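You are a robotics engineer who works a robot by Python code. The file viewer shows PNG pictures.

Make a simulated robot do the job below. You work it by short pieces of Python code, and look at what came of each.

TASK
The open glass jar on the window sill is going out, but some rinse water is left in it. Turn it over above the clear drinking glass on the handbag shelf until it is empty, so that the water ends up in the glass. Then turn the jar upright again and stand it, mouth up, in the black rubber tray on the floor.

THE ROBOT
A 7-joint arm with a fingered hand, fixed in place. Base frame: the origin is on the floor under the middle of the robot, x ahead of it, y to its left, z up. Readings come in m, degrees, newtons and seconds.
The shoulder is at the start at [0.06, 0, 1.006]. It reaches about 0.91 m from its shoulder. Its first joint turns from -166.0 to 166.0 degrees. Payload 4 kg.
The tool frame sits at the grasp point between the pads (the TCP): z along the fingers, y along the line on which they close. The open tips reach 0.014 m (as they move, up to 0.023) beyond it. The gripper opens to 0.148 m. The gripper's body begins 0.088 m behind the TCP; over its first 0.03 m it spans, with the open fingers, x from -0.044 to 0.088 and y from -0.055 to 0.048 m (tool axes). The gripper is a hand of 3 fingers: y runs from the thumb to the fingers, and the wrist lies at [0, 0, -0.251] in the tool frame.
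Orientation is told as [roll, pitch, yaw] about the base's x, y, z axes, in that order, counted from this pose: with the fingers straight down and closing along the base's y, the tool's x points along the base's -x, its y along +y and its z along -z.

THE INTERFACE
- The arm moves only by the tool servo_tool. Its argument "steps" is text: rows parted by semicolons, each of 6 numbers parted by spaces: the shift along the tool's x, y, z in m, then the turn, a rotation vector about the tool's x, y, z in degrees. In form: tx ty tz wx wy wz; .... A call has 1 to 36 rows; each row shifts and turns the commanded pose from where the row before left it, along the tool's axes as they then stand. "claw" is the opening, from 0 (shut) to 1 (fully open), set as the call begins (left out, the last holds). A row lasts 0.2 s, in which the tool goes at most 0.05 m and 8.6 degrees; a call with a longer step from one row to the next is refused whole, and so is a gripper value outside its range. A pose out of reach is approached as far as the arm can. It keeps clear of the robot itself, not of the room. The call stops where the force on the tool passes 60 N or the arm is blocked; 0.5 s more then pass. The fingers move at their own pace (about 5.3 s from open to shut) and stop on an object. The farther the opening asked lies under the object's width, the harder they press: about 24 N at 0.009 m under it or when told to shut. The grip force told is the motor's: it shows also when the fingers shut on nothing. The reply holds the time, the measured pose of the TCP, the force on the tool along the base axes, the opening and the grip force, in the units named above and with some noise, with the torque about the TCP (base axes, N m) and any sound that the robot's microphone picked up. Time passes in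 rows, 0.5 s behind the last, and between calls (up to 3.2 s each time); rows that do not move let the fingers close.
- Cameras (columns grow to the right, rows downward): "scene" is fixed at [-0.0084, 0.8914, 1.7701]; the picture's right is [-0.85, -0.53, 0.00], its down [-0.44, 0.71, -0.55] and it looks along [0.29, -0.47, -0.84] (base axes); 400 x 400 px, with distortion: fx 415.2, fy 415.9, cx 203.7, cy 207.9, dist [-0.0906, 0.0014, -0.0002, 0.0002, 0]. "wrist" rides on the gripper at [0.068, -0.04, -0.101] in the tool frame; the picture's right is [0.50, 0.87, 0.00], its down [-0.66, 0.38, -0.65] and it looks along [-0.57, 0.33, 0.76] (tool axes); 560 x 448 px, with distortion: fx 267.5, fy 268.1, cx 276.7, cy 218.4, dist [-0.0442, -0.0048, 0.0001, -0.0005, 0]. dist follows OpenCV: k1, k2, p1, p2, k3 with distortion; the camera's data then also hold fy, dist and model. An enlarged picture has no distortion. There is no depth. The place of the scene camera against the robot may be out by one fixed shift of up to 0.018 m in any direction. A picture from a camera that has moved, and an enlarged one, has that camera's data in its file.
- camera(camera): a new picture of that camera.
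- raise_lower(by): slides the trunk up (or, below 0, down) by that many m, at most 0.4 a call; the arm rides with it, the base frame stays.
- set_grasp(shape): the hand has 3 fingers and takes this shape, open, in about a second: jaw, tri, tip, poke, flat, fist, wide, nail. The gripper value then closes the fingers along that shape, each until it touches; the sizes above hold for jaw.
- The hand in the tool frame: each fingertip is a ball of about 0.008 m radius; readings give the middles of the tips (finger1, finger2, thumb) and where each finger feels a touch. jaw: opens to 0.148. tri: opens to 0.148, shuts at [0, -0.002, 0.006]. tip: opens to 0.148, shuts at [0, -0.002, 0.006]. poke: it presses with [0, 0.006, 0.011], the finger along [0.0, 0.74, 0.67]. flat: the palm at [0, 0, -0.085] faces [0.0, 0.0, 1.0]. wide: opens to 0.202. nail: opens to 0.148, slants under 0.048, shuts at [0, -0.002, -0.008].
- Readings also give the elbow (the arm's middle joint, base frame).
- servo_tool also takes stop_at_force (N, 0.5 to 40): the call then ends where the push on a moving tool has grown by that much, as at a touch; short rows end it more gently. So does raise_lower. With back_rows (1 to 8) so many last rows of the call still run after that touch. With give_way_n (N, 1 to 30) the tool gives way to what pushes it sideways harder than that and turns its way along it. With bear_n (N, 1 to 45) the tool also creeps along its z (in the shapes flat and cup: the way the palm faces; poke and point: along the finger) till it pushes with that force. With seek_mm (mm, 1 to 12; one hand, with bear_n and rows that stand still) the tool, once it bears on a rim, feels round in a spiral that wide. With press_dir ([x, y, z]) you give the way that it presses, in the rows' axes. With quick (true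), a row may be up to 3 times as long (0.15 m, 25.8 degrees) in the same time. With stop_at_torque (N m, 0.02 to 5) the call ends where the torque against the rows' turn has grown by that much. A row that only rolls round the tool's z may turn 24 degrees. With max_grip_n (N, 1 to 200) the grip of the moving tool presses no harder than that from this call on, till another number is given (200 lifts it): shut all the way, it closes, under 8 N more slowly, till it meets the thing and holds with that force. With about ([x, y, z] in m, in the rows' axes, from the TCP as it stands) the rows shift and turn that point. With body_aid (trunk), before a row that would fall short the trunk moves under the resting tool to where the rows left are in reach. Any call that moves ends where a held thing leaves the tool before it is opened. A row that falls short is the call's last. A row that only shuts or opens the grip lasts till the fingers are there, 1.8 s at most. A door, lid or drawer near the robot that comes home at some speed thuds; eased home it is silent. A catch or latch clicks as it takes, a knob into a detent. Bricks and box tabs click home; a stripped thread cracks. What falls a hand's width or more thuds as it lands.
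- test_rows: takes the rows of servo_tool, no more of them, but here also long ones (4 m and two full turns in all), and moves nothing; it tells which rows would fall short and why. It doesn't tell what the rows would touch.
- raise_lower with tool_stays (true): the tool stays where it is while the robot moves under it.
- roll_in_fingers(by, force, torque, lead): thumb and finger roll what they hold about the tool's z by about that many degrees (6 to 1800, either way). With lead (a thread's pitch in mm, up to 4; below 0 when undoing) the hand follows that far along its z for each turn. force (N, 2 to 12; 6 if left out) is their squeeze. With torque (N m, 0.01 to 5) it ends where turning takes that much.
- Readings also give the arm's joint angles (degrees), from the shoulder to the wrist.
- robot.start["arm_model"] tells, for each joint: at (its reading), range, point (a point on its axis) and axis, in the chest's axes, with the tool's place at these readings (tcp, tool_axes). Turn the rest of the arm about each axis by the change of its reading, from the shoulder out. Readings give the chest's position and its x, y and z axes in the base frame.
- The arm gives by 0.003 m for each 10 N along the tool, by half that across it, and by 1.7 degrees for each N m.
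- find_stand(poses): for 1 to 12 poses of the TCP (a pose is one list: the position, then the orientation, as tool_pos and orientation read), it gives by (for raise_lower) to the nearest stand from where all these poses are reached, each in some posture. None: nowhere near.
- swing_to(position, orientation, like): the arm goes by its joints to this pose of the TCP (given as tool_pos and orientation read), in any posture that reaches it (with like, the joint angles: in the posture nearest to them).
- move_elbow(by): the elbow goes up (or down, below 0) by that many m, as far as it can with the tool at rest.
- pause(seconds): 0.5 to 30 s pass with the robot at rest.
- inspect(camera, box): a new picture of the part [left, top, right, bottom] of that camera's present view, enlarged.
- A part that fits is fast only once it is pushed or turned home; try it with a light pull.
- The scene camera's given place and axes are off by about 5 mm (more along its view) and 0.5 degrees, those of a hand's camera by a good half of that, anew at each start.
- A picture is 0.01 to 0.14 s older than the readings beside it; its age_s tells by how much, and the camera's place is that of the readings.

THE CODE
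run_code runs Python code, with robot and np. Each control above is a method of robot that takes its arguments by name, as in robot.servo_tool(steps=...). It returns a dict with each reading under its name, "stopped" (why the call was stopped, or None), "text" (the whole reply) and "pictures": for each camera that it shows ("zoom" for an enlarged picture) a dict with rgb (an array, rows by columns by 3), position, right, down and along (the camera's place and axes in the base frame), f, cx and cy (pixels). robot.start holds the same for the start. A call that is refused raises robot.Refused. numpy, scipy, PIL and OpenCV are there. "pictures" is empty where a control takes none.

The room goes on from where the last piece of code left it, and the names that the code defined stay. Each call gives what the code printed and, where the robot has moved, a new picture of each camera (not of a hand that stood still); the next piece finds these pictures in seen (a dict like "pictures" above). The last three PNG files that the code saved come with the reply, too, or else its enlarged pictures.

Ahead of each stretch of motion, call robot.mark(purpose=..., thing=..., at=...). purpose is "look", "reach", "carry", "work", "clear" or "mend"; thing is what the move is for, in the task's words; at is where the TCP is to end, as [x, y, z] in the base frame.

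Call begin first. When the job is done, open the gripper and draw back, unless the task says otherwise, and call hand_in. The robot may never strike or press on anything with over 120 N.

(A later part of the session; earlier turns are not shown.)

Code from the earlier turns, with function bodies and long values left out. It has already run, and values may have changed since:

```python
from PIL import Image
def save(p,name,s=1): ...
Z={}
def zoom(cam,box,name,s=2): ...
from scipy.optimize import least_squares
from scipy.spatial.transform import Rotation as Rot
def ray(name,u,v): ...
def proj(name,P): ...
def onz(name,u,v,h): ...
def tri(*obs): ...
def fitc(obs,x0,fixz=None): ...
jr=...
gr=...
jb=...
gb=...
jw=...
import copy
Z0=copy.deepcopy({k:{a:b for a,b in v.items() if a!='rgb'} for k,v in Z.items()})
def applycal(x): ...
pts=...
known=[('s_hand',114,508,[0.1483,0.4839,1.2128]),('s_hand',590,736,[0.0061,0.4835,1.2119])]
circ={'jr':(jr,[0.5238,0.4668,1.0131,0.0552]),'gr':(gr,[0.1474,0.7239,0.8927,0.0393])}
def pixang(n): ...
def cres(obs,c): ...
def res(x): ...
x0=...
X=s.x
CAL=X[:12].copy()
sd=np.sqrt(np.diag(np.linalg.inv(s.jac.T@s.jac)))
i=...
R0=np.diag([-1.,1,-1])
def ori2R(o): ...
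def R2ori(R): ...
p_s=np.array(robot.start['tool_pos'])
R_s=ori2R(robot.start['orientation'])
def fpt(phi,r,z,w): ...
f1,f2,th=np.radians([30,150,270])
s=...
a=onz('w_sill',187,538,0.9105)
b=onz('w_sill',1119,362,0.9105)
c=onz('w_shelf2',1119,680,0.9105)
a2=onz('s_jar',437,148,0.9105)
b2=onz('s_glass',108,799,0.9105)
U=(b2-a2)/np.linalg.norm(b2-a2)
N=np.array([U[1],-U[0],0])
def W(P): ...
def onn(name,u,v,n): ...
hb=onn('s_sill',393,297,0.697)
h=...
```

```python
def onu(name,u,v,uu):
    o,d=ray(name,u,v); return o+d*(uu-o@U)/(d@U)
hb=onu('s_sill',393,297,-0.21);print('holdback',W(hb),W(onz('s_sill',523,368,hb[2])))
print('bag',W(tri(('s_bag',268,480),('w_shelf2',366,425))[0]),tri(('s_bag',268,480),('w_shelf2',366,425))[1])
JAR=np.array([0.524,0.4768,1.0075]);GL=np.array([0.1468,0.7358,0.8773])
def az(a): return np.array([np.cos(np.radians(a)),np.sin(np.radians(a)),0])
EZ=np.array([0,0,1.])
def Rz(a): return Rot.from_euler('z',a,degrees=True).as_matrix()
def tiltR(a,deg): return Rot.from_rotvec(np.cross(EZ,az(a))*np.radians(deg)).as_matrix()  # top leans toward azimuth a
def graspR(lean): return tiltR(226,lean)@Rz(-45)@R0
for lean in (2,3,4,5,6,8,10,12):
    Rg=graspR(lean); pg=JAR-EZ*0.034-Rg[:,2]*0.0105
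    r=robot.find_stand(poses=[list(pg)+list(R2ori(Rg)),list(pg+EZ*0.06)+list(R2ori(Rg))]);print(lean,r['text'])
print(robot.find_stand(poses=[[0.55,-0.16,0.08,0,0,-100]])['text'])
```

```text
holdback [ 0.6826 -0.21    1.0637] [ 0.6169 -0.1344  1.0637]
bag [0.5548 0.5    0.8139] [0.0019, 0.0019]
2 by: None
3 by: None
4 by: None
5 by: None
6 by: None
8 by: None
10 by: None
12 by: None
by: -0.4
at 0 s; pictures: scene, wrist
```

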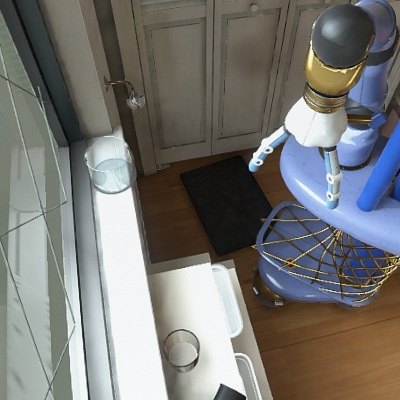

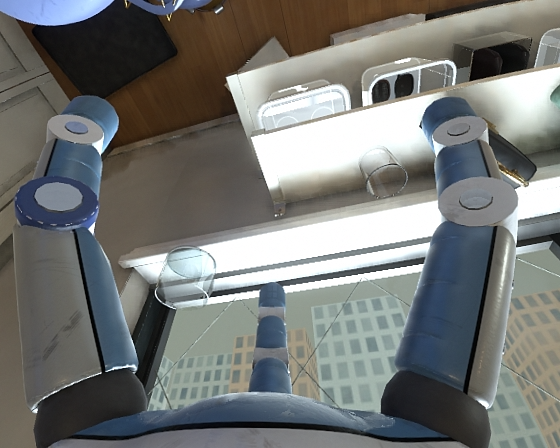

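```python
AM=robot.start['arm_model'];AT=np.array(AM['at']);PT=np.array(AM['point']);AX=np.array(AM['axis']);AX/=np.linalg.norm(AX,axis=1)[:,None];RG=np.array(AM['range'])
def fk(q,ch):
    R=np.eye(3);t=np.zeros(3);P=[]
    for i in range(7):
        P.append(R@PT[i]+t+EZ*ch)
        Ri=Rot.from_rotvec(AX[i]*np.radians(q[i]-AT[i])).as_matrix()
        t=t+R@(PT[i]-Ri@PT[i]);R=R@Ri
    return R@np.array(AM['tcp'])+t+EZ*ch,R@np.array(AM['tool_axes']).T,np.array(P)
for q4 in (2,6,10,14,20,30,40):
    q=AT.copy();q[3]=q4;P=fk(q,0)[2];print(q4,np.linalg.norm(P[5]-P[1]))
for lean in (4,6,8,10,12,15,18,22,26,30):
    Rg=graspR(lean); pg=JAR-EZ*0.034-Rg[:,2]*0.0105
    w=pg-0.251*Rg[:,2]
    r=robot.find_stand(poses=[list(pg)+list(R2ori(Rg))]);print(lean,r['text'],R2ori(Rg),np.linalg.norm(w-[0.06,0,1.15]),np.linalg.norm(w-[0.06,0,1.005]))
def rows(p,R,poses):
    out=[]
    for p2,R2 in poses:
        t=R.T@(p2-p);w=np.degrees(Rot.from_matrix(R.T@R2).as_rotvec())
        out.append(' '.join('%.5f'%v for v in t)+' '+' '.join('%.3f'%v for v in w));p,R=p2,R2
    return '; '.join(out)
for lean in (4,6,8,12,16,20):
    Rg=graspR(lean); pg=JAR-EZ*0.034-Rg[:,2]*0.0105
    print(lean,robot.test_rows(steps=rows(p_s,R_s,[(pg+EZ*0.06,Rg),(pg,Rg)]))['text'])
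```

```text
2 0.6611218071775986
6 0.6628689955224178
10 0.6638088989326808
14 0.6639403709273659
20 0.6626216889244957
30 0.6563935248668105
40 0.6451718645391887
4 by: None [  3.9994   0.0698 -44.9976] 0.6525427995139633 0.686514657490264
6 by: None [  5.9991   0.1045 -44.9945] 0.6434235743729282 0.6776824211930601
8 by: None [  7.9988   0.1392 -44.9903] 0.6342963410139387 0.6687815990416363
10 by: None [  9.9985   0.1736 -44.9848] 0.6251721123825934 0.6598204801691099
12 by: 0.1 [ 11.9982   0.2079 -44.9782] 0.6160623852583439 0.6508077180180397
15 by: 0.1 [ 14.9978   0.2588 -44.9659] 0.6024513804998594 0.6372116217574958
18 by: 0.1 [ 17.9974   0.309  -44.9511] 0.5889428679497438 0.6235519806897516
22 by: 0.1 [ 21.997    0.3746 -44.9272] 0.5711700770587055 0.6053001276543066
26 by: 0.1 [ 25.9966   0.4384 -44.8988] 0.5537768669505784 0.587085057611498
30 by: 0.1 [ 29.9962   0.5    -44.866 ] 0.5368889193844136 0.5690032937108153
4 would fall short: row 1, 2 (row 1: the arm is stretched; short by 0.111 m and 10.0 degrees; the last pose is in reach with the trunk moved by 0.1 m; with body_aid the robot looks for a place from which the rows are in reach)
fingertips at the last pose, as now bent (base frame): [[0.502, 0.556, 0.981], [0.603, 0.456, 0.98], [0.466, 0.419, 0.972]]
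6 would fall short: row 1, 2 (row 1: the arm is stretched; short by 0.09 m and 9.0 degrees; the last pose is in reach with the trunk moved by 0.05 m; with body_aid the robot looks for a place from which the rows are in reach)
fingertips at the last pose, as now bent (base frame): [[0.502, 0.556, 0.982], [0.603, 0.456, 0.982], [0.466, 0.419, 0.969]]
8 would fall short: row 1, 2 (row 1: the arm is stretched; short by 0.065 m and 7.0 degrees; the last pose is in reach with the trunk moved by 0.05 m; with body_aid the robot looks for a place from which the rows are in reach)
fingertips at the last pose, as now bent (base frame): [[0.502, 0.556, 0.984], [0.602, 0.456, 0.983], [0.466, 0.42, 0.966]]
12 would fall short: row 1 (row 1: the arm is stretched; short by 0.022 m and 2.0 degrees; another posture of the arm reaches the last pose; with body_aid the robot looks for a place from which the rows are in reach)
fingertips at the last pose, as now bent (base frame): [[0.501, 0.555, 0.986], [0.602, 0.455, 0.986], [0.467, 0.42, 0.961]]
16 every row is in reach
fingertips at the last pose, as now bent (base frame): [[0.501, 0.555, 0.989], [0.601, 0.454, 0.989], [0.467, 0.421, 0.955]]
20 every row is in reach
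fingertips at the last pose, as now bent (base frame): [[0.5, 0.554, 0.992], [0.601, 0.454, 0.991], [0.468, 0.422, 0.949]]
at 0 s; pictures: scene, wrist
```

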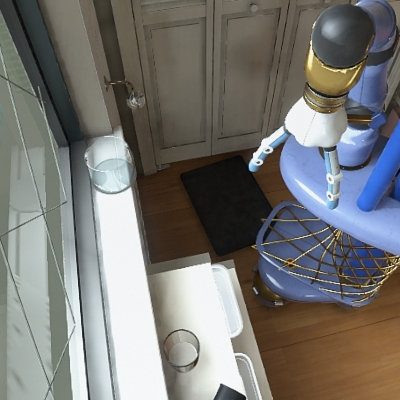

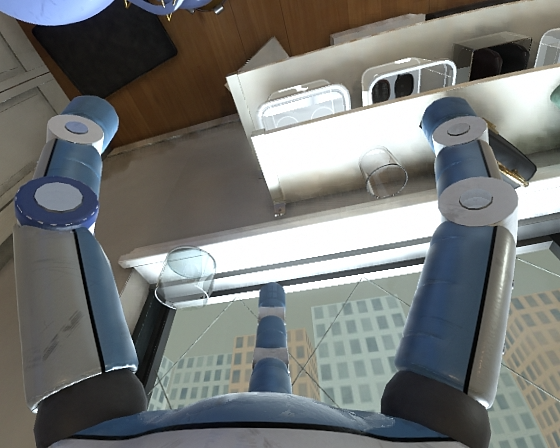

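```python
LEAN=6
Rg=graspR(LEAN); pg=JAR-EZ*0.034-Rg[:,2]*0.0105
# jar frame in the tool frame (origin: rim centre, axes: base axes at the grasp)
Rtj=Rg.T; ptj=Rg.T@(JAR-pg)
GAP=285.;RJ=0.0553;RB=0.0585;HJ=0.097
def pourpose(lip,a,th):
    Rj=tiltR(a,th)@Rz(a-GAP); pj=lip-Rj@(az(GAP)*RJ)
    R=Rj@Rtj.T; return pj-R@ptj,R
def ring(r,z,n=36):
    t=np.linspace(0,2*np.pi,n,endpoint=False);return np.stack([r*np.cos(t),r*np.sin(t),z+0*t],1)
JP=np.concatenate([ring(RJ,0)]+[ring(RB,-z) for z in np.linspace(0.018,HJ,9)])
HS=[]
for ph in (f1,f2,th):
    e=np.array([np.cos(ph),np.sin(ph),0])
    for r_,z_ in [(0.066,0.0105),(0.066,0),(0.066,-0.0135),(0.063,-0.03),(0.06,-0.045),(0.053,-0.06),(0.046,-0.078),(0.04,-0.095)]: HS.append(list(e*r_+EZ*z_)+[0.011])
for z_ in (-0.088,-0.1,-0.12,-0.135): HS+= [list(x)+[0.002] for x in ring(0.05,z_,18)]
for z_ in (-0.15,-0.17,-0.19,-0.21): HS+= [list(x)+[0.002] for x in ring(0.042,z_,18)]
HS.append([0,0,-0.251,0.055]);HS.append([0.068,-0.04,-0.101,0.025]);HS=np.array(HS)
def sdbox(Q,lo,hi):
    d=np.maximum(np.array(lo)-Q,Q-np.array(hi));return np.linalg.norm(np.maximum(d,0),axis=1)+np.minimum(d.max(1),0)
def dists(P):
    Q=W(P);rr=np.hypot(P[:,0]-GL[0],P[:,1]-GL[1])
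    return {'sill':sdbox(Q,[0.665,-0.25,0.86],[1,2,0.912]),'step':sdbox(Q,[0.767,-0.25,0.86],[1,2,0.927]),'win':0.81-Q[:,0],'shelf':sdbox(Q,[0.503,0.17,0.765],[0.7,2,0.789]),
      'glass':np.hypot(np.maximum(rr-0.04,0),np.maximum(P[:,2]-GL[2],0)),'bag':sdbox(Q,[0.5,0.495,0.78],[0.68,0.75,0.93])}
def clear(p,R):
    J=(R@(Rtj@JP.T+ptj[:,None])).T+p;H=(R@HS[:,:3].T).T+p
    dj=dists(J);dh=dists(H)
    return ' '.join('%s %.0f/%.0f'%(k,dj[k].min()*1000,(dh[k]-HS[:,3]).min()*1000) for k in dj)
def ik(p,R,ch,q0):
    def f(q):
        a,B,_=fk(q,ch);return np.concatenate([(a-p)*1000,np.degrees(Rot.from_matrix(B.T@R).as_rotvec())*3,(q-q0)*0.02])
    s=least_squares(f,np.clip(q0,RG[:,0]+.01,RG[:,1]-.01),bounds=(RG[:,0],RG[:,1]));return s.x,np.linalg.norm(s.fun[:6])
q,e=ik(pg,Rg,1.14,AT+[40,50,0,0,0,0,0]);print(q,e)
A=250
for thx,lz in [(40,1.005),(50,0.99),(60,0.975),(70,0.958),(76,0.948),(82,0.938),(90,0.925),(100,0.92),(110,0.92),(120,0.93),(130,0.945),(135,0.96)]:
    lip=GL-az(A)*0.012;lip[2]=lz
    p,R=pourpose(lip,A,thx);q,e=ik(p,R,1.14,q)
    print(thx,np.round(q),round(e,1),'%.3f'%np.linalg.norm(p-0.251*R[:,2]-[0.06,0,1.14]),clear(p,R))
```

```text
[-42.4371  62.2605   9.8623  40.2203  -9.2443  72.0353   4.0255] 0.0173850429049508
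40 [-91.  68. -13.  34. -11.  40.  88.] 0.0 0.652 sill 17/67 step 39/91 win 34/64 shelf 140/188 glass 61/107 bag 10/47
50 [-100.   63.  -26.   55.  -12.   17.  100.] 0.0 0.618 sill 13/59 step 35/85 win 35/74 shelf 136/181 glass 66/100 bag 13/40
60 [-112.   68.  -45.   67.   -4.    1.  109.] 0.0 0.591 sill 12/52 step 33/80 win 39/87 shelf 135/174 glass 68/94 bag 15/33
70 [-121.   79.  -62.   73.   12.  -11.  113.] 0.0 0.573 sill 10/44 step 30/76 win 46/102 shelf 134/165 glass 63/86 bag 14/24
76 [-125.   87.  -70.   75.   23.  -15.  115.] 0.0 0.567 sill 10/39 step 30/74 win 51/109 shelf 134/160 glass 59/80 bag 14/19
82 [-128.   97.  -77.   76.   36.  -17.  115.] 0.0 0.565 sill 10/33 step 29/73 win 57/111 shelf 134/155 glass 53/69 bag 13/14
90 [-129.  109.  -86.   74.   62.  -17.  105.] 0.0 0.570 sill 10/23 step 31/73 win 64/113 shelf 133/132 glass 45/48 bag 10/7
100 [-128.  110.  -79.   70.   84.  -31.   82.] 0.0 0.582 sill 11/19 step 38/77 win 72/117 shelf 131/104 glass 43/32 bag 16/8
110 [-124.  112.  -77.   63.   94.  -45.   73.] 0.0 0.601 sill 15/20 step 50/82 win 80/122 shelf 131/70 glass 43/21 bag 25/10
120 [-119.  114.  -76.   53.   99.  -58.   67.] 0.0 0.622 sill 28/30 step 71/91 win 89/127 shelf 141/44 glass 53/18 bag 37/19
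130 [-111.  116.  -78.   39.  102.  -70.   61.] 0.0 0.646 sill 43/41 step 98/104 win 99/133 shelf 156/18 glass 68/19 bag 49/27
135 [-106.  116.  -79.   30.  102.  -76.   57.] 0.0 0.656 sill 56/51 step 115/114 win 105/136 shelf 171/10 glass 83/19 bag 58/36
at 0 s; pictures: none, as the robot has not moved
```

```python
from scipy.spatial.transform import Slerp
def ease(t): return t*t*(3-2*t)
def sl(Ra,Rb,t): return Ra@Rot.from_rotvec(Rot.from_matrix(Ra.T@Rb).as_rotvec()*t).as_matrix()
def bez(P,t):
    P=[np.array(x,float) for x in P]
    while len(P)>1: P=[a*(1-t)+b*t for a,b in zip(P,P[1:])]
    return P[0]
def pose(r): return np.array(r['tool_pos']),ori2R(r['orientation'])
ppre=pg+EZ*0.07;Rpre=graspR(9)
robot.mark(purpose='reach',thing='open glass jar',at=[round(float(v),3) for v in pg])
r=robot.raise_lower(by=0.13,tool_stays=True);print(r['text'])
p,R=pose(r)
n=18
path=[(bez([p,(p+ppre)/2+EZ*0.05,ppre+EZ*0.04-az(46)*0.05,ppre],ease(i/n)),sl(R,Rpre,ease(i/n))) for i in range(1,n+1)]
st=rows(p,R,path);t=robot.test_rows(steps=st);print(t['text'])
if t['text'].startswith('every row'):
    r=robot.servo_tool(steps=st,claw=1);print(r['text'])
```

```text
time_s: 2.4
tool_pos: [0.0779, 0.4429, 1.2184]
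orientation: [0.0, 0.0, -0.1]
contact_force: [0.7, 0.2, 0.0]
torque: [0.02, 0.03, 0.01]
grip_width: 0.1479
grip_force: 0.0
shape: jaw
fingertips: [[0.0715, 0.0407, 0.0066], [-0.0707, 0.0411, 0.0057], [-0.0001, -0.082, 0.0063]]
joint angles: [-78.7, 14.5, 11.4, 79.4, -2.8, 86.4, 0.0]
elbow: [0.077, 0.1212, 1.4523]
trunk travel left (down, up): [-0.571, 0.019]
chest position: [-0.0002, -0.0002, 1.135]
chest axes: [[1.0, 0.0, 0.0], [0.0, 1.0, -0.0001], [0.0, 0.0001, 1.0]]
every row is in reach
fingertips at the last pose, as now bent (base frame): [[0.502, 0.556, 1.054], [0.602, 0.456, 1.054], [0.466, 0.42, 1.035]]
time_s: 6.3
tool_pos: [0.5217, 0.4769, 1.0522]
orientation: [9.0, 0.0, -44.8]
contact_force: [0.2, 0.1, 0.0]
torque: [-0.02, 0.01, 0.0]
grip_width: 0.1479
grip_force: 0.1
shape: jaw
fingertips: [[0.0715, 0.0407, 0.0066], [-0.0707, 0.0411, 0.0057], [-0.0001, -0.082, 0.0063]]
joint angles: [-47.0, 55.8, -3.1, 39.4, 2.6, 75.8, -0.2]
elbow: [0.2649, 0.2169, 1.2942]
joints allow a turn about the tool's z of: [180.0, -180.0]
trunk travel left (down, up): [-0.571, 0.019]
chest position: [0.0, -0.0001, 1.1346]
chest axes: [[1.0, 0.0, -0.0001], [0.0, 1.0, -0.0002], [0.0001, 0.0002, 1.0]]
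at 6 s; pictures: scene, wrist
```

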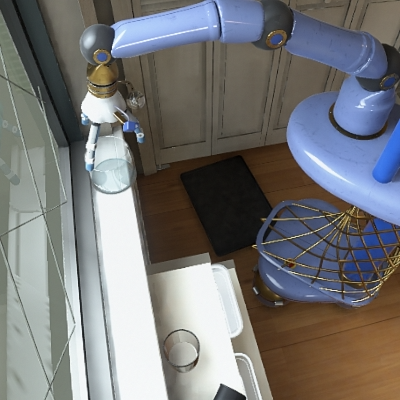

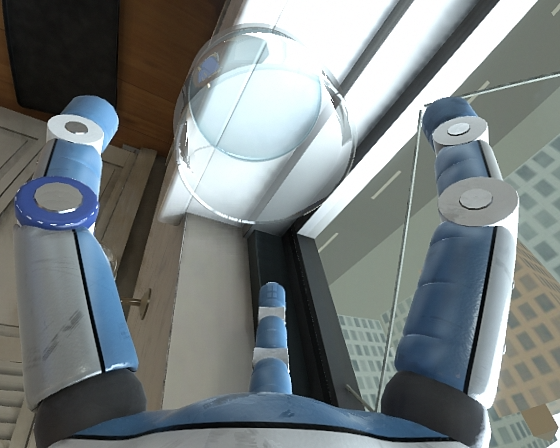

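```python
from PIL import ImageDraw
last=r
def zoomc(cam,box,name,s=2):
    z=zoom(cam,box,name,s)
    Z[name]['raw']={a:copy.deepcopy(b) for a,b in z.items() if a!='rgb'}
    if cam=='scene':
        Rr=Rot.from_rotvec(CAL[3:6]).as_matrix();Z[name]['position']=z['position']+CAL[:3]
        for a in ('right','down','along'): Z[name][a]=Rr@z[a]
def overlay(name,sets,out=None):
    im=Image.open(name+'.png').convert('RGB');d=ImageDraw.Draw(im)
    for P,c in sets:
        for u,v in proj(name,np.atleast_2d(P)): d.ellipse([u-2,v-2,u+2,v+2],fill=c)
    im.save((out or name+'_o')+'.png')
zoomc('wrist',[130,10,400,235],'w_j2')
zoomc('scene',[60,80,180,200],'s_j2')
p,R=pose(last);tips=np.array(last['fingertips'])@R.T+p
sets=[(ring(RJ,0)+JAR,'red'),(ring(0.0557,-0.0855)+JAR,'green'),(tips,'yellow')]
overlay('w_j2',sets);overlay('s_j2',sets,'s_j2')
```

```text
w_j2 1.89 times; it has an f, cx and cy of its own 506.4 303.5 413.6 (445, 560, 3)
s_j2 3.25 times; it has an f, cx and cy of its own 1350.6 476.9 424.6 (400, 400, 3)
at 6 s; pictures: w_j2.png, w_j2_o.png, s_j2.png
```

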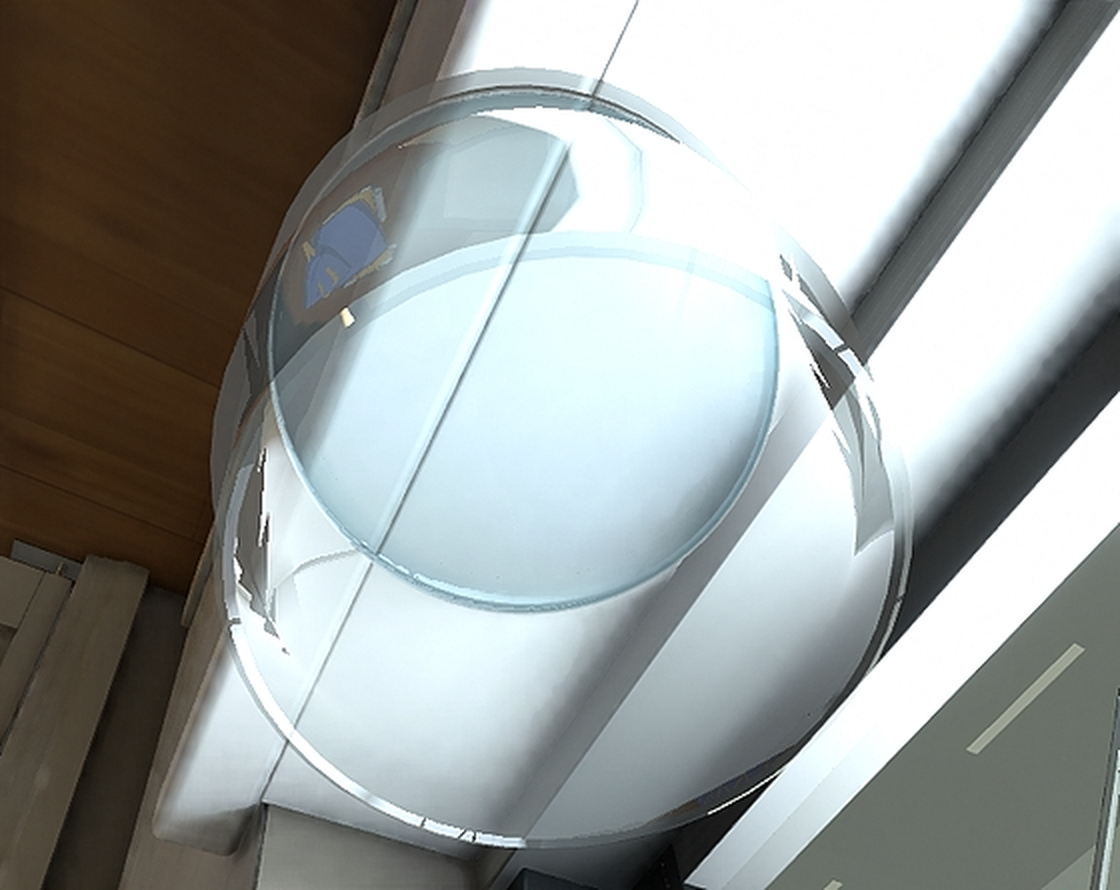

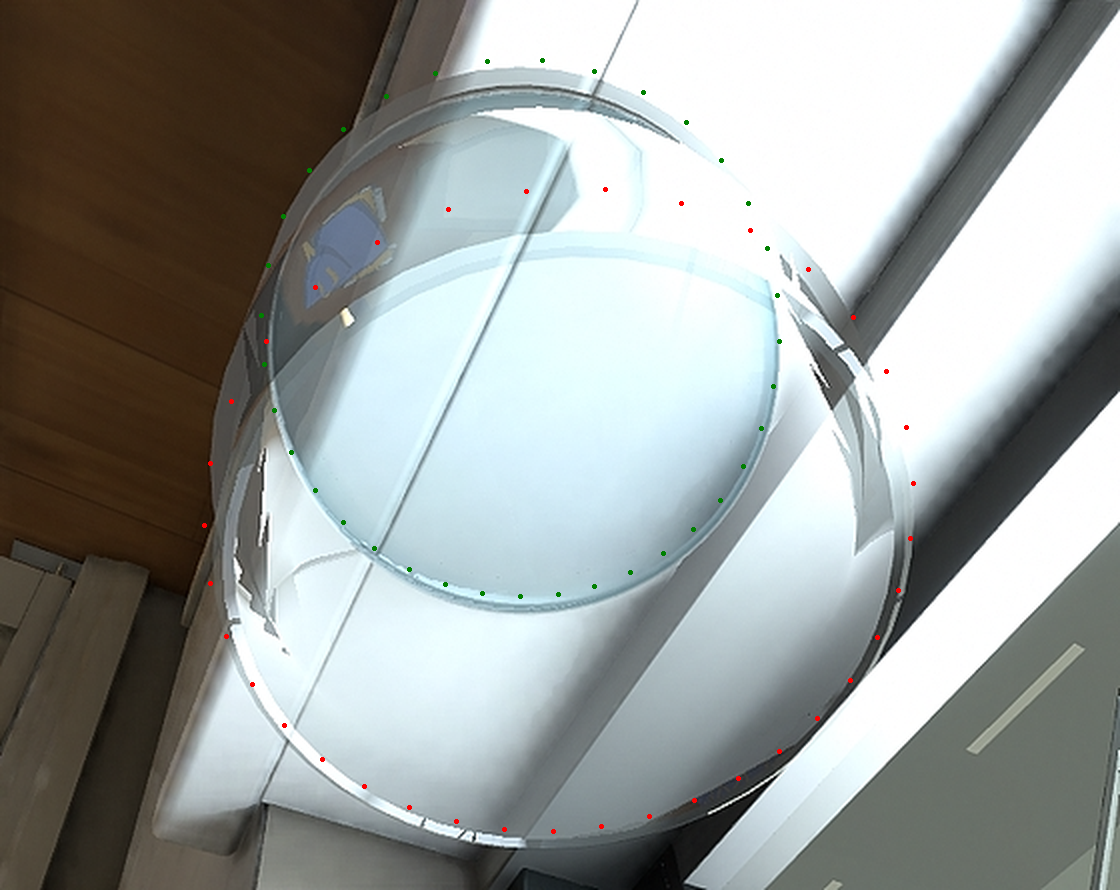

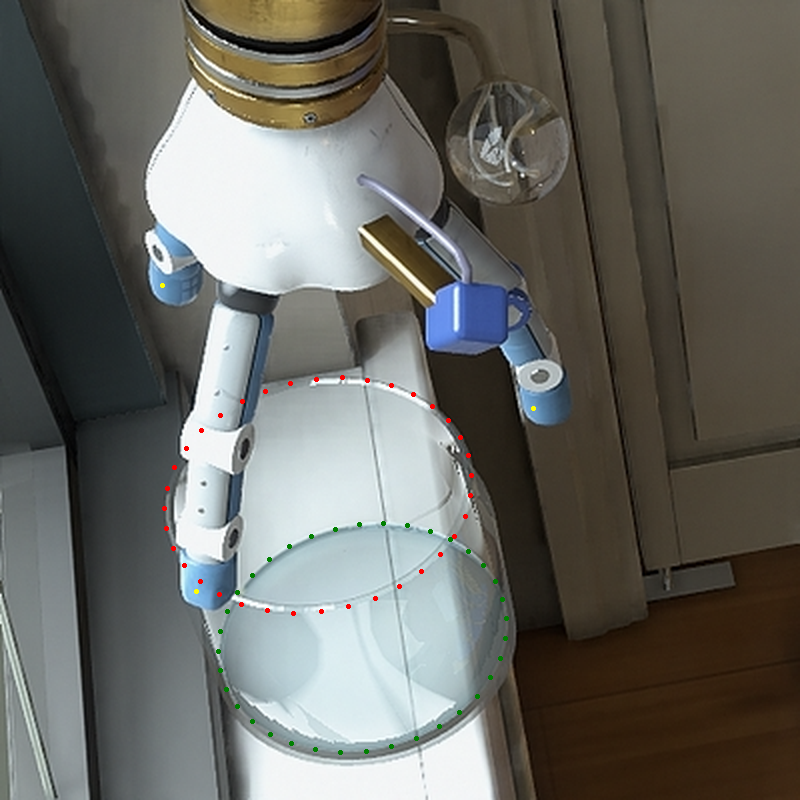

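```python
for k in ('w_j2','s_j2'): Z0[k]=copy.deepcopy(Z[k]['raw'])
def applycal(x):
    for k in Z0:
        z0=Z0[k]
        if k.startswith('s_'): dt=x[0:3];dw=x[3:6]
        else:
            C=np.stack([z0['right'],z0['down'],z0['along']],1);dt=C@x[6:9];dw=C@x[9:12]
        Rr=Rot.from_rotvec(dw).as_matrix();Z[k]['position']=z0['position']+dt
        for a in ('right','down','along'): Z[k][a]=Rr@z0[a]
jr['w_j2']=[(600,231),(530,234),(440,255),(360,297),(280,370),(221,520),(230,630),(290,748),(370,805),(470,843),(530,848),(630,838),(780,773),(880,660),(912,550),(900,445),(850,345),(700,246)]
jw['w_j2']=[(520,612),(420,590),(330,520),(280,420),(269,340),(620,597),(700,548),(760,460),(780,350),(540,89),(440,104)]
pts['sl1'].append(('w_j2',262,802))
known+=[('s_j2',207,585,tips[0]),('s_j2',174,282,tips[1]),('s_j2',546,402,tips[2])]
def res(x):
    applycal(x); r=list(x[0:3]/0.010)+list(x[3:6]/np.radians(0.5))+list(x[6:9]/0.003)+list(x[9:12]/np.radians(0.3))
    i=12
    for k,obs in pts.items():
        P=x[i:i+3];i+=3
        for n,u,v in obs: r+=list((proj(n,P)-[u,v])/(2.0 if k[0]!='t' else 4))
        if k[0]=='t': r.append((P[2]-0.018)/0.006)
    for n,u,v,P in known: r+=list((proj(n,P)-[u,v])/4)
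    cs={}
    for k,(obs,c0) in circ.items():
        cs[k]=x[i:i+4]; r+=cres(obs,x[i:i+4]);i+=4
    r+=list(0.5*np.array(cres(jb,[cs['jr'][0],cs['jr'][1],x[i],x[i+1]])));i+=2
    r+=list(0.5*np.array(cres(gb,[cs['gr'][0],cs['gr'][1],x[i],x[i+1]])));i+=2
    r+=list(0.5*np.array(cres(jw,[cs['jr'][0],cs['jr'][1],x[i],x[i+1]])));i+=2
    return np.array(r)
x0=np.concatenate([X,[0.921,0.056]]);x0[6:12]=0
def solve(x0):
    global X,CAL
    s=least_squares(res,x0,x_scale=0.01); X=s.x; applycal(X); CAL=X[:12].copy()
    sd=np.sqrt(np.diag(np.linalg.inv(s.jac.T@s.jac)))
    print('cost',s.cost,len(s.fun)); print(X[:3],np.degrees(X[3:6]),X[6:9],np.degrees(X[9:12]))
    i=12
    for k in pts: print(k,X[i:i+3],sd[i:i+3],W(X[i:i+3]));i+=3
    for k in circ: print(k,X[i:i+4],sd[i:i+4],W(X[i:i+3]));i+=4
    print(X[i:],sd[i:]); print(np.abs(s.fun).max())
solve(x0)
```

```text
cost 27.000311349057604 184
[-0.0041  0.0077 -0.0054] [0.519  0.245  0.2246] [ 0.0008 -0.0032  0.001 ] [-0.0625  0.038  -0.2408]
b1 [0.2396 0.4763 0.7826] [0.0012 0.0012 0.0024] [0.5056 0.1691 0.7826]
b2 [0.2202 0.4974 0.7811] [0.0012 0.0012 0.0024] [0.5068 0.1977 0.7811]
b3 [0.2103 0.3774 0.5988] [0.0015 0.0016 0.0042] [0.4152 0.1196 0.5988]
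b4 [0.1916 0.3968 0.594 ] [0.0014 0.0016 0.0041] [0.4156 0.1465 0.594 ]
sl1 [0.6268 0.3594 0.9064] [0.0016 0.0012 0.0021] [ 0.698  -0.1867  0.9064]
sl2 [0.68   0.4104 0.9046] [0.0015 0.001  0.0017] [ 0.7717 -0.188   0.9046]
sl3 [0.6783 0.4127 0.9225] [0.0014 0.001  0.0016] [ 0.7721 -0.1852  0.9225]
t1 [0.391  0.1357 0.0183] [0.0032 0.0039 0.0058] [ 0.373  -0.1793  0.0183]
t2 [ 0.5996 -0.4474  0.0175] [0.0041 0.0058 0.0059] [ 0.1101 -0.7399  0.0175]
jr [0.5284 0.4777 1.004  0.0559] [0.0007 0.0008 0.0012 0.0002] [ 0.7115 -0.0335  1.004 ]
gr [0.1468 0.7372 0.8722 0.0402] [0.001  0.0012 0.0016 0.0001] [0.6237 0.4196 0.8722]
[0.912  0.0588 0.7838 0.0355 0.9178 0.0564] [0.0016 0.0007 0.0027 0.0007 0.0014 0.0004]
1.4559637337786235
at 6 s; pictures: none, as the robot has not moved
```

```python
JAR=np.array([0.5284,0.4777,1.004]);GL=np.array([0.1468,0.7372,0.8722]);RJ=0.0559
Rg=graspR(6); pg=JAR-EZ*0.035-Rg[:,2]*0.0105
robot.mark(purpose='reach',thing='open glass jar',at=[round(float(v),3) for v in pg])
p,R=pose(last);n=9
path=[(p+(pg-p)*ease(i/n),sl(R,Rg,ease(i/n))) for i in range(1,n+1)]
st=rows(p,R,path);t=robot.test_rows(steps=st);print(t['text'])
if t['text'].startswith('every row'):
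    last=robot.servo_tool(steps=st);print(last['text'])
    if last['stopped'] is None and np.linalg.norm(np.array(last['tool_pos'])-pg)<0.004 and np.linalg.norm(last['contact_force'])<3:
        last=robot.servo_tool(steps='; '.join(['0 0 0 0 0 0']*8),claw=0,max_grip_n=20);print(last['text'])
print(pg)
```

```text
every row is in reach
fingertips at the last pose, as now bent (base frame): [[0.508, 0.556, 0.98], [0.608, 0.456, 0.979], [0.471, 0.42, 0.966]]
time_s: 8.4
tool_pos: [0.5287, 0.4764, 0.98]
orientation: [6.1, -0.1, -45.2]
contact_force: [-0.1, 0.0, -0.3]
torque: [0.0, 0.01, -0.01]
grip_width: 0.1479
grip_force: 0.0
shape: jaw
fingertips: [[0.0715, 0.0407, 0.0066], [-0.0707, 0.0411, 0.0057], [-0.0001, -0.082, 0.0063]]
joint angles: [-46.4, 63.5, -2.8, 37.0, 2.6, 73.4, -0.2]
elbow: [0.2819, 0.2289, 1.2516]
joints allow a turn about the tool's z of: [180.0, -180.0]
trunk travel left (down, up): [-0.571, 0.019]
chest position: [0.0001, -0.0, 1.1346]
chest axes: [[1.0, 0.0, -0.0002], [0.0, 1.0, -0.0003], [0.0002, 0.0003, 1.0]]
time_s: 12.0
tool_pos: [0.5285, 0.4761, 0.98]
orientation: [6.0, -0.1, -45.2]
contact_force: [0.5, -0.7, 0.1]
mean force: [-0.12, -0.26, 0.05]
torque: [-0.07, 0.01, 0.03]
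grip_width: 0.1128
grip_force: 20.2
shape: jaw
fingertips: [[0.0573, 0.0323, 0.007], [-0.0527, 0.0305, 0.0064], [-0.0013, -0.0643, 0.0059]]
touch: [[0.0521, 0.031, 0.006], [-0.0493, 0.029, 0.0059], [0.0003, -0.06, 0.0067]]
joint angles: [-46.4, 63.6, -2.8, 36.8, 2.6, 73.6, -0.2]
elbow: [0.2826, 0.2289, 1.2512]
joints allow a turn about the tool's z of: [180.0, -180.0]
trunk travel left (down, up): [-0.571, 0.019]
chest position: [0.0001, -0.0001, 1.1346]
chest axes: [[1.0, 0.0, -0.0002], [0.0, 1.0, -0.0002], [0.0002, 0.0002, 1.0]]
[0.5276 0.4769 0.9794]
at 12 s; pictures: scene, wrist
```

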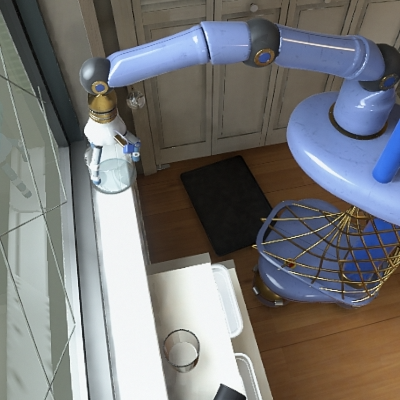

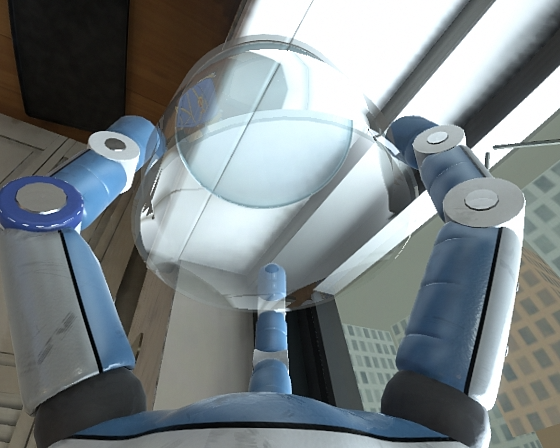

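```python
zoomc('wrist',[90,20,470,324],'w_g0')
pG,RGr=pose(last);Rtj=RGr.T;ptj=RGr.T@(JAR-pG)
overlay('w_g0',[(ring(RJ,0)+JAR,'red'),(ring(0.0564,-0.0862)+JAR,'green')],'w_g0')
plift=pG+EZ*0.05-N*0.03+U*0.02
robot.mark(purpose='carry',thing='open glass jar',at=[round(float(v),3) for v in plift])
n=8
path=[(bez([pG,pG+EZ*0.04,plift],ease(i/n)),RGr) for i in range(1,n+1)]+[(plift,RGr)]*2
st=rows(pG,RGr,path);t=robot.test_rows(steps=st);print(t['text'])
if t['text'].startswith('every row'):
    last=robot.servo_tool(steps=st);print(last['text'])
def jarpts(P,r=None):
    p,R=pose(r or last);return (R@(Rtj@P.T+ptj[:,None])).T+p
zoomc('wrist',[90,20,470,324],'w_g1')
overlay('w_g1',[(jarpts(ring(RJ,0)),'red'),(jarpts(ring(0.0564,-0.0862)),'green')],'w_g1')
zoomc('scene',[60,80,180,200],'s_g1')
overlay('s_g1',[(jarpts(ring(RJ,0)),'red'),(jarpts(ring(0.0564,-0.0862)),'green')],'s_g1')
```

```text
w_g0 1.39 times; it has an f, cx and cy of its own 370.8 274.2 293.1 (445, 560, 3)
every row is in reach
fingertips at the last pose, as now bent (base frame): [[0.477, 0.534, 1.028], [0.553, 0.454, 1.028], [0.449, 0.425, 1.018]]
time_s: 14.3
tool_pos: [0.4929, 0.47, 1.0302]
orientation: [6.1, -0.1, -45.2]
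contact_force: [-0.1, -0.3, -3.2]
mean force: [-0.04, -0.36, -3.77]
torque: [-0.02, -0.02, 0.01]
grip_width: 0.1129
grip_force: 19.6
shape: jaw
fingertips: [[0.0573, 0.0323, 0.007], [-0.0527, 0.0305, 0.0064], [-0.0013, -0.0643, 0.0059]]
touch: [[0.0518, 0.0308, 0.0059], [-0.0489, 0.0293, 0.0065], [0.0007, -0.0608, 0.0065]]
joint angles: [-49.6, 52.2, -5.2, 50.3, 4.2, 71.5, 0.7]
elbow: [0.2488, 0.2157, 1.3132]
joints allow a turn about the tool's z of: [190.0, -190.0]
trunk travel left (down, up): [-0.571, 0.019]
chest position: [0.0002, 0.0001, 1.1348]
chest axes: [[1.0, 0.0, -0.0003], [0.0, 1.0, -0.0003], [0.0003, 0.0003, 1.0]]
w_g1 1.39 times; it has an f, cx and cy of its own 370.8 274.2 293.1 (445, 560, 3)
s_g1 3.25 times; it has an f, cx and cy of its own 1350.6 476.9 424.6 (400, 400, 3)
at 14 s; pictures: scene, wrist, w_g0.png, w_g1.png, s_g1.png
```

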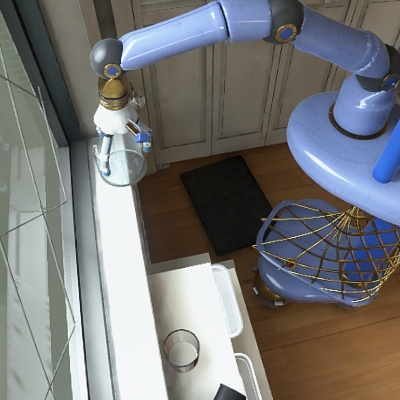

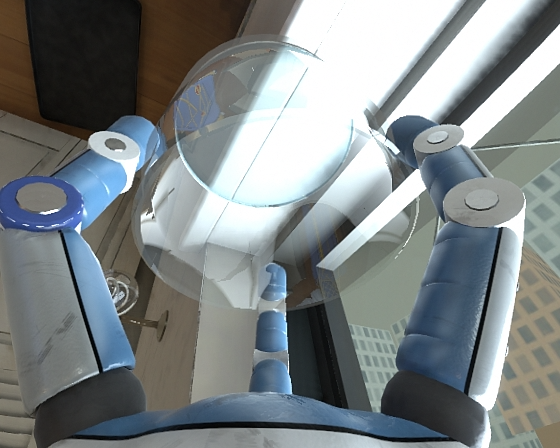

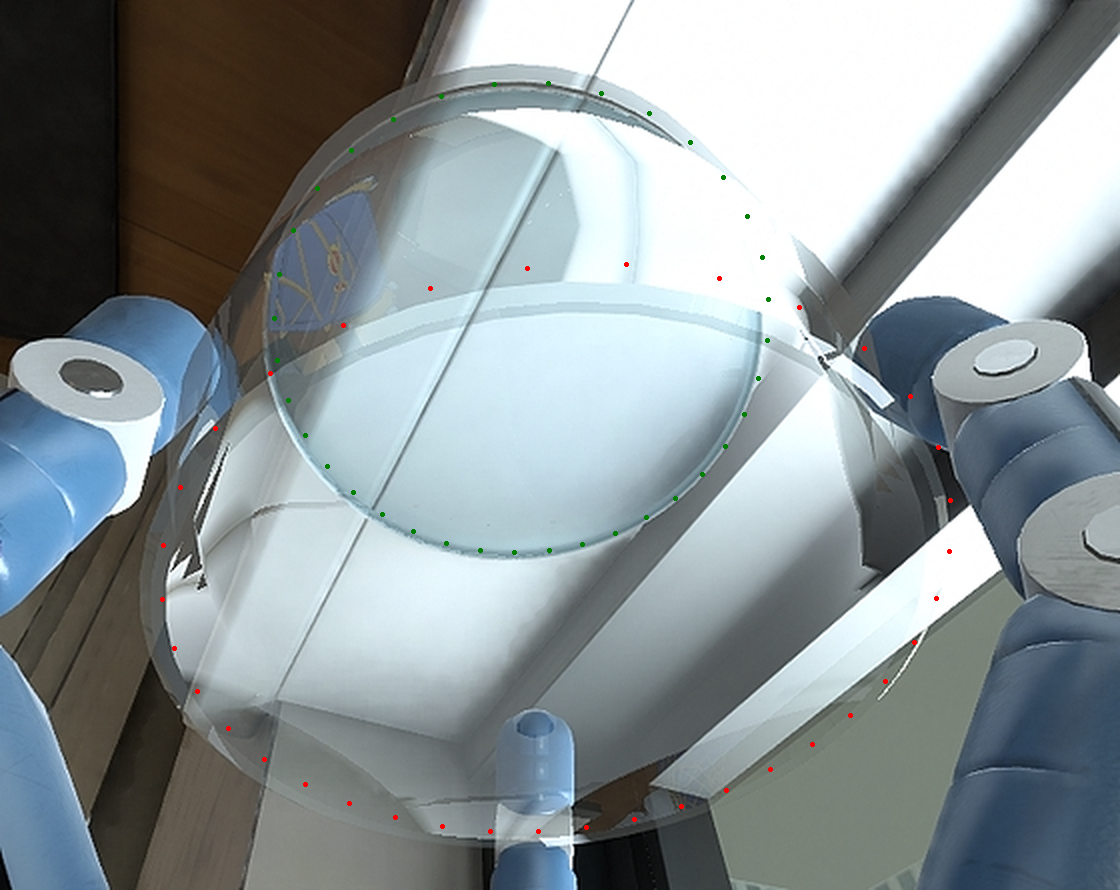

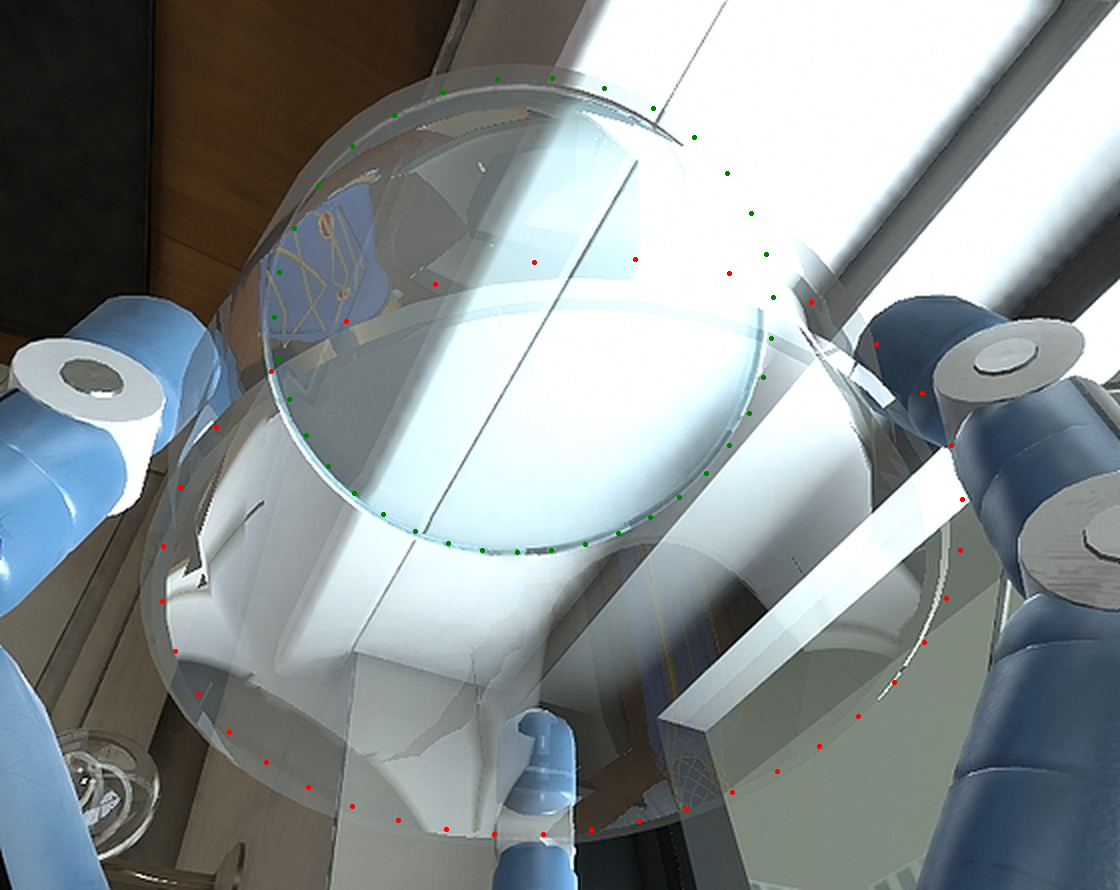

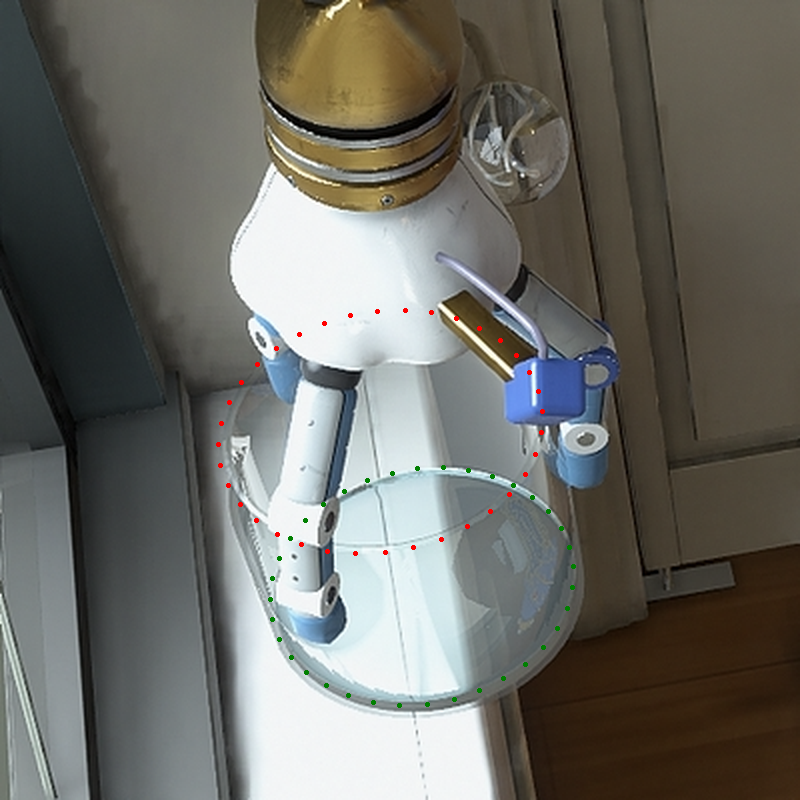

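```python
def zoomc(cam,box,name,s=2):
    z=zoom(cam,box,name,s); Z0[name]={a:copy.deepcopy(b) for a,b in z.items() if a!='rgb'}; applycal(CAL)
HJ=0.098;RB=0.0592
JP=np.concatenate([ring(RJ,0)]+[ring(RB,-z) for z in np.linspace(0.018,HJ,9)])
HS=[]
for ph in (f1,f2,th):
    e=np.array([np.cos(ph),np.sin(ph),0])
    for r_,z_ in [(0.065,0.006),(0.066,-0.005),(0.067,-0.016),(0.066,-0.03),(0.065,-0.0475),(0.057,-0.062),(0.049,-0.078),(0.04,-0.095)]: HS.append(list(e*r_+EZ*z_)+[0.012])
for z_ in (-0.088,-0.1,-0.12,-0.135): HS+= [list(x)+[0.002] for x in ring(0.05,z_,18)]
for z_ in (-0.15,-0.17,-0.19,-0.21): HS+= [list(x)+[0.002] for x in ring(0.04,z_,18)]
HS.append([0,0,-0.251,0.05]);HS.append([0.072,-0.042,-0.106,0.025]);HS=np.array(HS)
def dists(P):
    Q=W(P);rr=np.hypot(P[:,0]-GL[0],P[:,1]-GL[1])
    return {'sill':sdbox(Q,[0.666,-0.25,0.86],[1,2,0.907]),'step':sdbox(Q,[0.77,-0.25,0.86],[1,2,0.923]),'win':0.812-Q[:,0],'shelf':sdbox(Q,[0.504,0.168,0.762],[0.7,2,0.783]),
      'glass':np.hypot(np.maximum(rr-0.04,0),np.maximum(P[:,2]-GL[2],0)),'bag':sdbox(Q,[0.5,0.495,0.78],[0.68,0.75,0.92])}
A=250
def lipat(back,z):
    l=GL-az(A)*back;l[2]=z;return l
def jarpose(pj,a,thx):
    Rj=tiltR(a,thx)@Rz(a-GAP);R=Rj@Rtj.T;return pj-R@ptj,R
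p,R=pose(last)
pe,Re=pourpose(lipat(0.012,0.972),A,60)
n=30;path=[]
for i in range(1,n+1):
    s=ease(i/n)
    Rn=jarpose(p,GAP+(A-GAP)*s,60*ease(np.clip((i/n-0.2)/0.8,0,1)))[1]
    path.append((bez([p,p+U*0.12-N*0.05+EZ*0.015,pe-U*0.14-N*0.05+EZ*0.035,pe],s),Rn))
q=np.array(last['joint angles'])
for P_,R_ in path[::2]+path[-1:]:
    print(W(P_),'%.3f'%np.linalg.norm(P_-0.251*R_[:,2]-[0.06,0,1.135]),clear(P_,R_))
st_carry=rows(p,R,path);print(robot.test_rows(steps=st_carry)['text'])
TH=[60,70,76,82,90,100,110,120,130];LZ=[0.972,0.954,0.944,0.934,0.921,0.915,0.916,0.924,0.940];BK=[0.012,0.012,0.012,0.012,0.010,0.007,0.005,0.003,0.002]
from scipy.interpolate import PchipInterpolator as PI
def pp(t): return pourpose(lipat(float(PI(TH,BK)(t)),float(PI(TH,LZ)(t))),A,t)
for t in TH:
    P_,R_=pp(t);print(t,'%.3f'%np.linalg.norm(P_-0.251*R_[:,2]-[0.06,0,1.135]),clear(P_,R_))
print(robot.test_rows(steps=rows(p,R,path[1::2]+[pp(t) for t in range(65,131,5)]))['text'])
```

```text
[ 0.6804 -0.0127  1.0303] 0.629 sill 49/109 step 45/107 win 72/86 shelf 211/263 glass 346/368 bag 449/453
[ 0.6768 -0.0036  1.0314] 0.627 sill 50/110 step 48/109 win 75/89 shelf 207/260 glass 337/360 bag 440/445
[0.6706 0.014  1.0332] 0.622 sill 52/112 step 53/113 win 81/94 shelf 200/255 glass 320/345 bag 423/429
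[0.6629 0.0399 1.0353] 0.618 sill 54/114 step 60/118 win 88/99 shelf 191/249 glass 295/324 bag 397/406
[0.6551 0.0736 1.0372] 0.609 sill 55/114 step 67/125 win 95/105 shelf 185/243 glass 262/299 bag 362/376
[0.6484 0.114  1.0385] 0.597 sill 54/113 step 72/132 win 98/109 shelf 182/231 glass 223/271 bag 319/342
[0.6438 0.1596 1.0386] 0.584 sill 51/110 step 76/139 win 97/111 shelf 173/224 glass 182/241 bag 270/305
[0.6419 0.2083 1.0374] 0.570 sill 48/106 step 77/139 win 94/112 shelf 166/220 glass 144/197 bag 220/268
[0.6429 0.2575 1.0347] 0.560 sill 41/99 step 75/136 win 87/111 shelf 160/214 glass 111/156 bag 171/215
[0.6467 0.3048 1.0306] 0.554 sill 34/92 step 71/129 win 78/108 shelf 154/207 glass 83/126 bag 126/165
[0.6528 0.3478 1.0254] 0.556 sill 26/83 step 64/120 win 68/104 shelf 149/200 glass 64/111 bag 87/120
[0.6601 0.3844 1.0198] 0.563 sill 20/75 step 56/110 win 58/100 shelf 144/193 glass 57/103 bag 55/84
[0.6675 0.4134 1.0143] 0.574 sill 17/68 step 47/100 win 49/96 shelf 141/186 glass 57/97 bag 32/59
[0.6737 0.4335 1.0099] 0.585 sill 15/61 step 39/91 win 43/92 shelf 139/181 glass 65/95 bag 21/46
[0.6773 0.444  1.0074] 0.592 sill 13/57 step 35/86 win 39/91 shelf 138/178 glass 69/96 bag 20/42
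[0.6778 0.4454 1.007 ] 0.593 sill 13/56 step 34/86 win 39/90 shelf 138/178 glass 70/96 bag 20/41
every row is in reach
fingertips at the last pose, as now bent (base frame): [[0.18, 0.826, 1.067], [0.213, 0.762, 0.983], [0.114, 0.807, 0.978]]
60 0.593 sill 13/56 step 34/86 win 39/90 shelf 138/178 glass 70/96 bag 20/41
70 0.574 sill 11/46 step 31/81 win 46/106 shelf 135/168 glass 64/86 bag 18/31
76 0.568 sill 10/40 step 30/79 win 51/114 shelf 135/162 glass 60/80 bag 17/25
82 0.567 sill 10/33 step 30/78 win 56/115 shelf 136/156 glass 54/70 bag 16/19
90 0.569 sill 11/22 step 33/80 win 66/119 shelf 135/134 glass 46/49 bag 14/12
100 0.579 sill 12/18 step 43/86 win 77/126 shelf 132/109 glass 43/34 bag 19/10
110 0.596 sill 19/21 step 56/93 win 87/132 shelf 133/81 glass 44/25 bag 31/14
120 0.616 sill 31/30 step 77/102 win 97/139 shelf 141/55 glass 52/22 bag 41/20
130 0.639 sill 48/43 step 105/114 win 108/145 shelf 157/32 glass 68/23 bag 54/27
would fall short: row 19, 20, 21, 22, 23, 24, 25, 26, 27, 28, 29 (row 19: joint 5, 7 at its end (1 is at the shoulder); short by 0.006 m and 4.0 degrees; another posture of the arm reaches the last pose; with body_aid the robot looks for a place from which the rows are in reach)
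fingertips at the last pose, as now bent (base frame): [[0.129, 0.685, 1.053], [0.199, 0.725, 0.979], [0.1, 0.769, 0.985]]
at 14 s; pictures: scene, wrist
```

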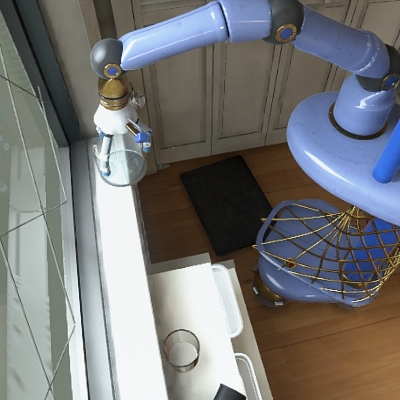

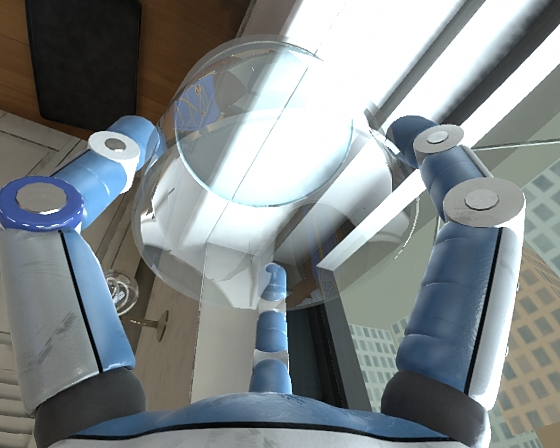

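```python
def mkcarry(A,thE=60,n=30):
    pe,Re=pourpose(GL-az(A)*0.012+EZ*(float(PI(TH,LZ)(thE))-GL[2]),A,thE);path=[]
    for i in range(1,n+1):
        s=ease(i/n)
        Rn=jarpose(p,GAP+(A-GAP)*s,thE*ease(np.clip((i/n-0.2)/0.8,0,1)))[1]
        path.append((bez([p,p+U*0.12-N*0.05+EZ*0.015,pe-U*0.14-N*0.05+EZ*0.035,pe],s),Rn))
    return path
def ik0(p_,R_,ch,q0,q3=0):
    def f(q):
        a,B,_=fk(q,ch);return np.concatenate([(a-p_)*1000,np.degrees(Rot.from_matrix(B.T@R_).as_rotvec())*3,[(q[2]-q3)*1.0],(q-q0)*0.001])
    s=least_squares(f,q0);return s.x
for A in (254,258,262,265,268,271,274,278,282,286,290):
    path=mkcarry(A)
    t=robot.test_rows(steps=rows(p,R,path[1::2]+[pp(t) for t in range(65,131,5)]))['text'].split('\n')[0]
    print(A,t[:170]);print('   ',np.round(ik0(*pp(40+20),1.135,np.array([-85,70,0,70,0,-10,70.]))),np.round(ik0(*pp(130),1.135,np.array([-85,90,0,60,0,-80,70.]))),clear(*pp(130)))
```

```text
254 every row is in reach
    [-88.  58.  -0.  68.  67. -19.   1.] [-89.  96.   0.  47.  16. -98.  52.] sill 48/40 step 106/111 win 109/142 shelf 157/28 glass 68/23 bag 55/30
258 every row is in reach
    [-87.  58.  -0.  69.  56. -16.   9.] [-88.  95.   0.  49.  12. -98.  55.] sill 48/38 step 107/108 win 108/139 shelf 157/23 glass 68/23 bag 55/33
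262 every row is in reach
    [-86.  57.  -0.  70.  41. -13.  21.] [-86.  94.   0.  51.   8. -99.  58.] sill 47/35 step 108/105 win 109/136 shelf 157/18 glass 68/23 bag 56/36
265 every row is in reach
    [-85.  57.  -0.  71.  27. -12.  33.] [-85.  94.   0.  52.   5. -99.  61.] sill 46/33 step 109/103 win 109/134 shelf 157/14 glass 68/23 bag 56/38
268 every row is in reach
    [-84.  57.  -0.  71.  10. -11.  48.] [-84.  94.  -0.  52.   2. -99.  63.] sill 46/31 step 109/102 win 109/132 shelf 157/10 glass 68/23 bag 57/41
271 every row is in reach
    [-83.  57.  -0.  71.  -8. -11.  64.] [-83.  94.  -0.  52.  -1. -99.  65.] sill 45/28 step 110/100 win 110/130 shelf 157/5 glass 68/23 bag 58/43
274 every row is in reach
    [-83.  57.   0.  71. -25. -12.  79.] [-82.  94.  -0.  52.  -4. -99.  68.] sill 45/27 step 111/99 win 110/128 shelf 157/2 glass 68/23 bag 58/45
278 every row is in reach
    [-81.  57.   0.  71. -43. -14.  95.] [-80.  94.  -0.  51.  -8. -98.  71.] sill 44/24 step 111/97 win 111/126 shelf 157/-3 glass 68/23 bag 58/48
282 every row is in reach
    [-80.  57.   0.  70. -57. -17. 106.] [-79.  95.  -0.  49. -12. -98.  74.] sill 44/22 step 112/95 win 112/125 shelf 157/-6 glass 68/23 bag 59/50
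286 every row is in reach
    [-79.  58.   0.  69. -67. -20. 113.] [-78.  96.  -0.  47. -16. -98.  78.] sill 43/21 step 112/94 win 114/123 shelf 157/-6 glass 68/23 bag 59/53
290 every row is in reach
    [-78.  58.  -0.  67. -75. -24. 119.] [-76.  97.  -0.  44. -19. -97.  81.] sill 43/20 step 111/92 win 115/122 shelf 157/-6 glass 68/23 bag 59/55
at 14 s; pictures: scene, wrist
```

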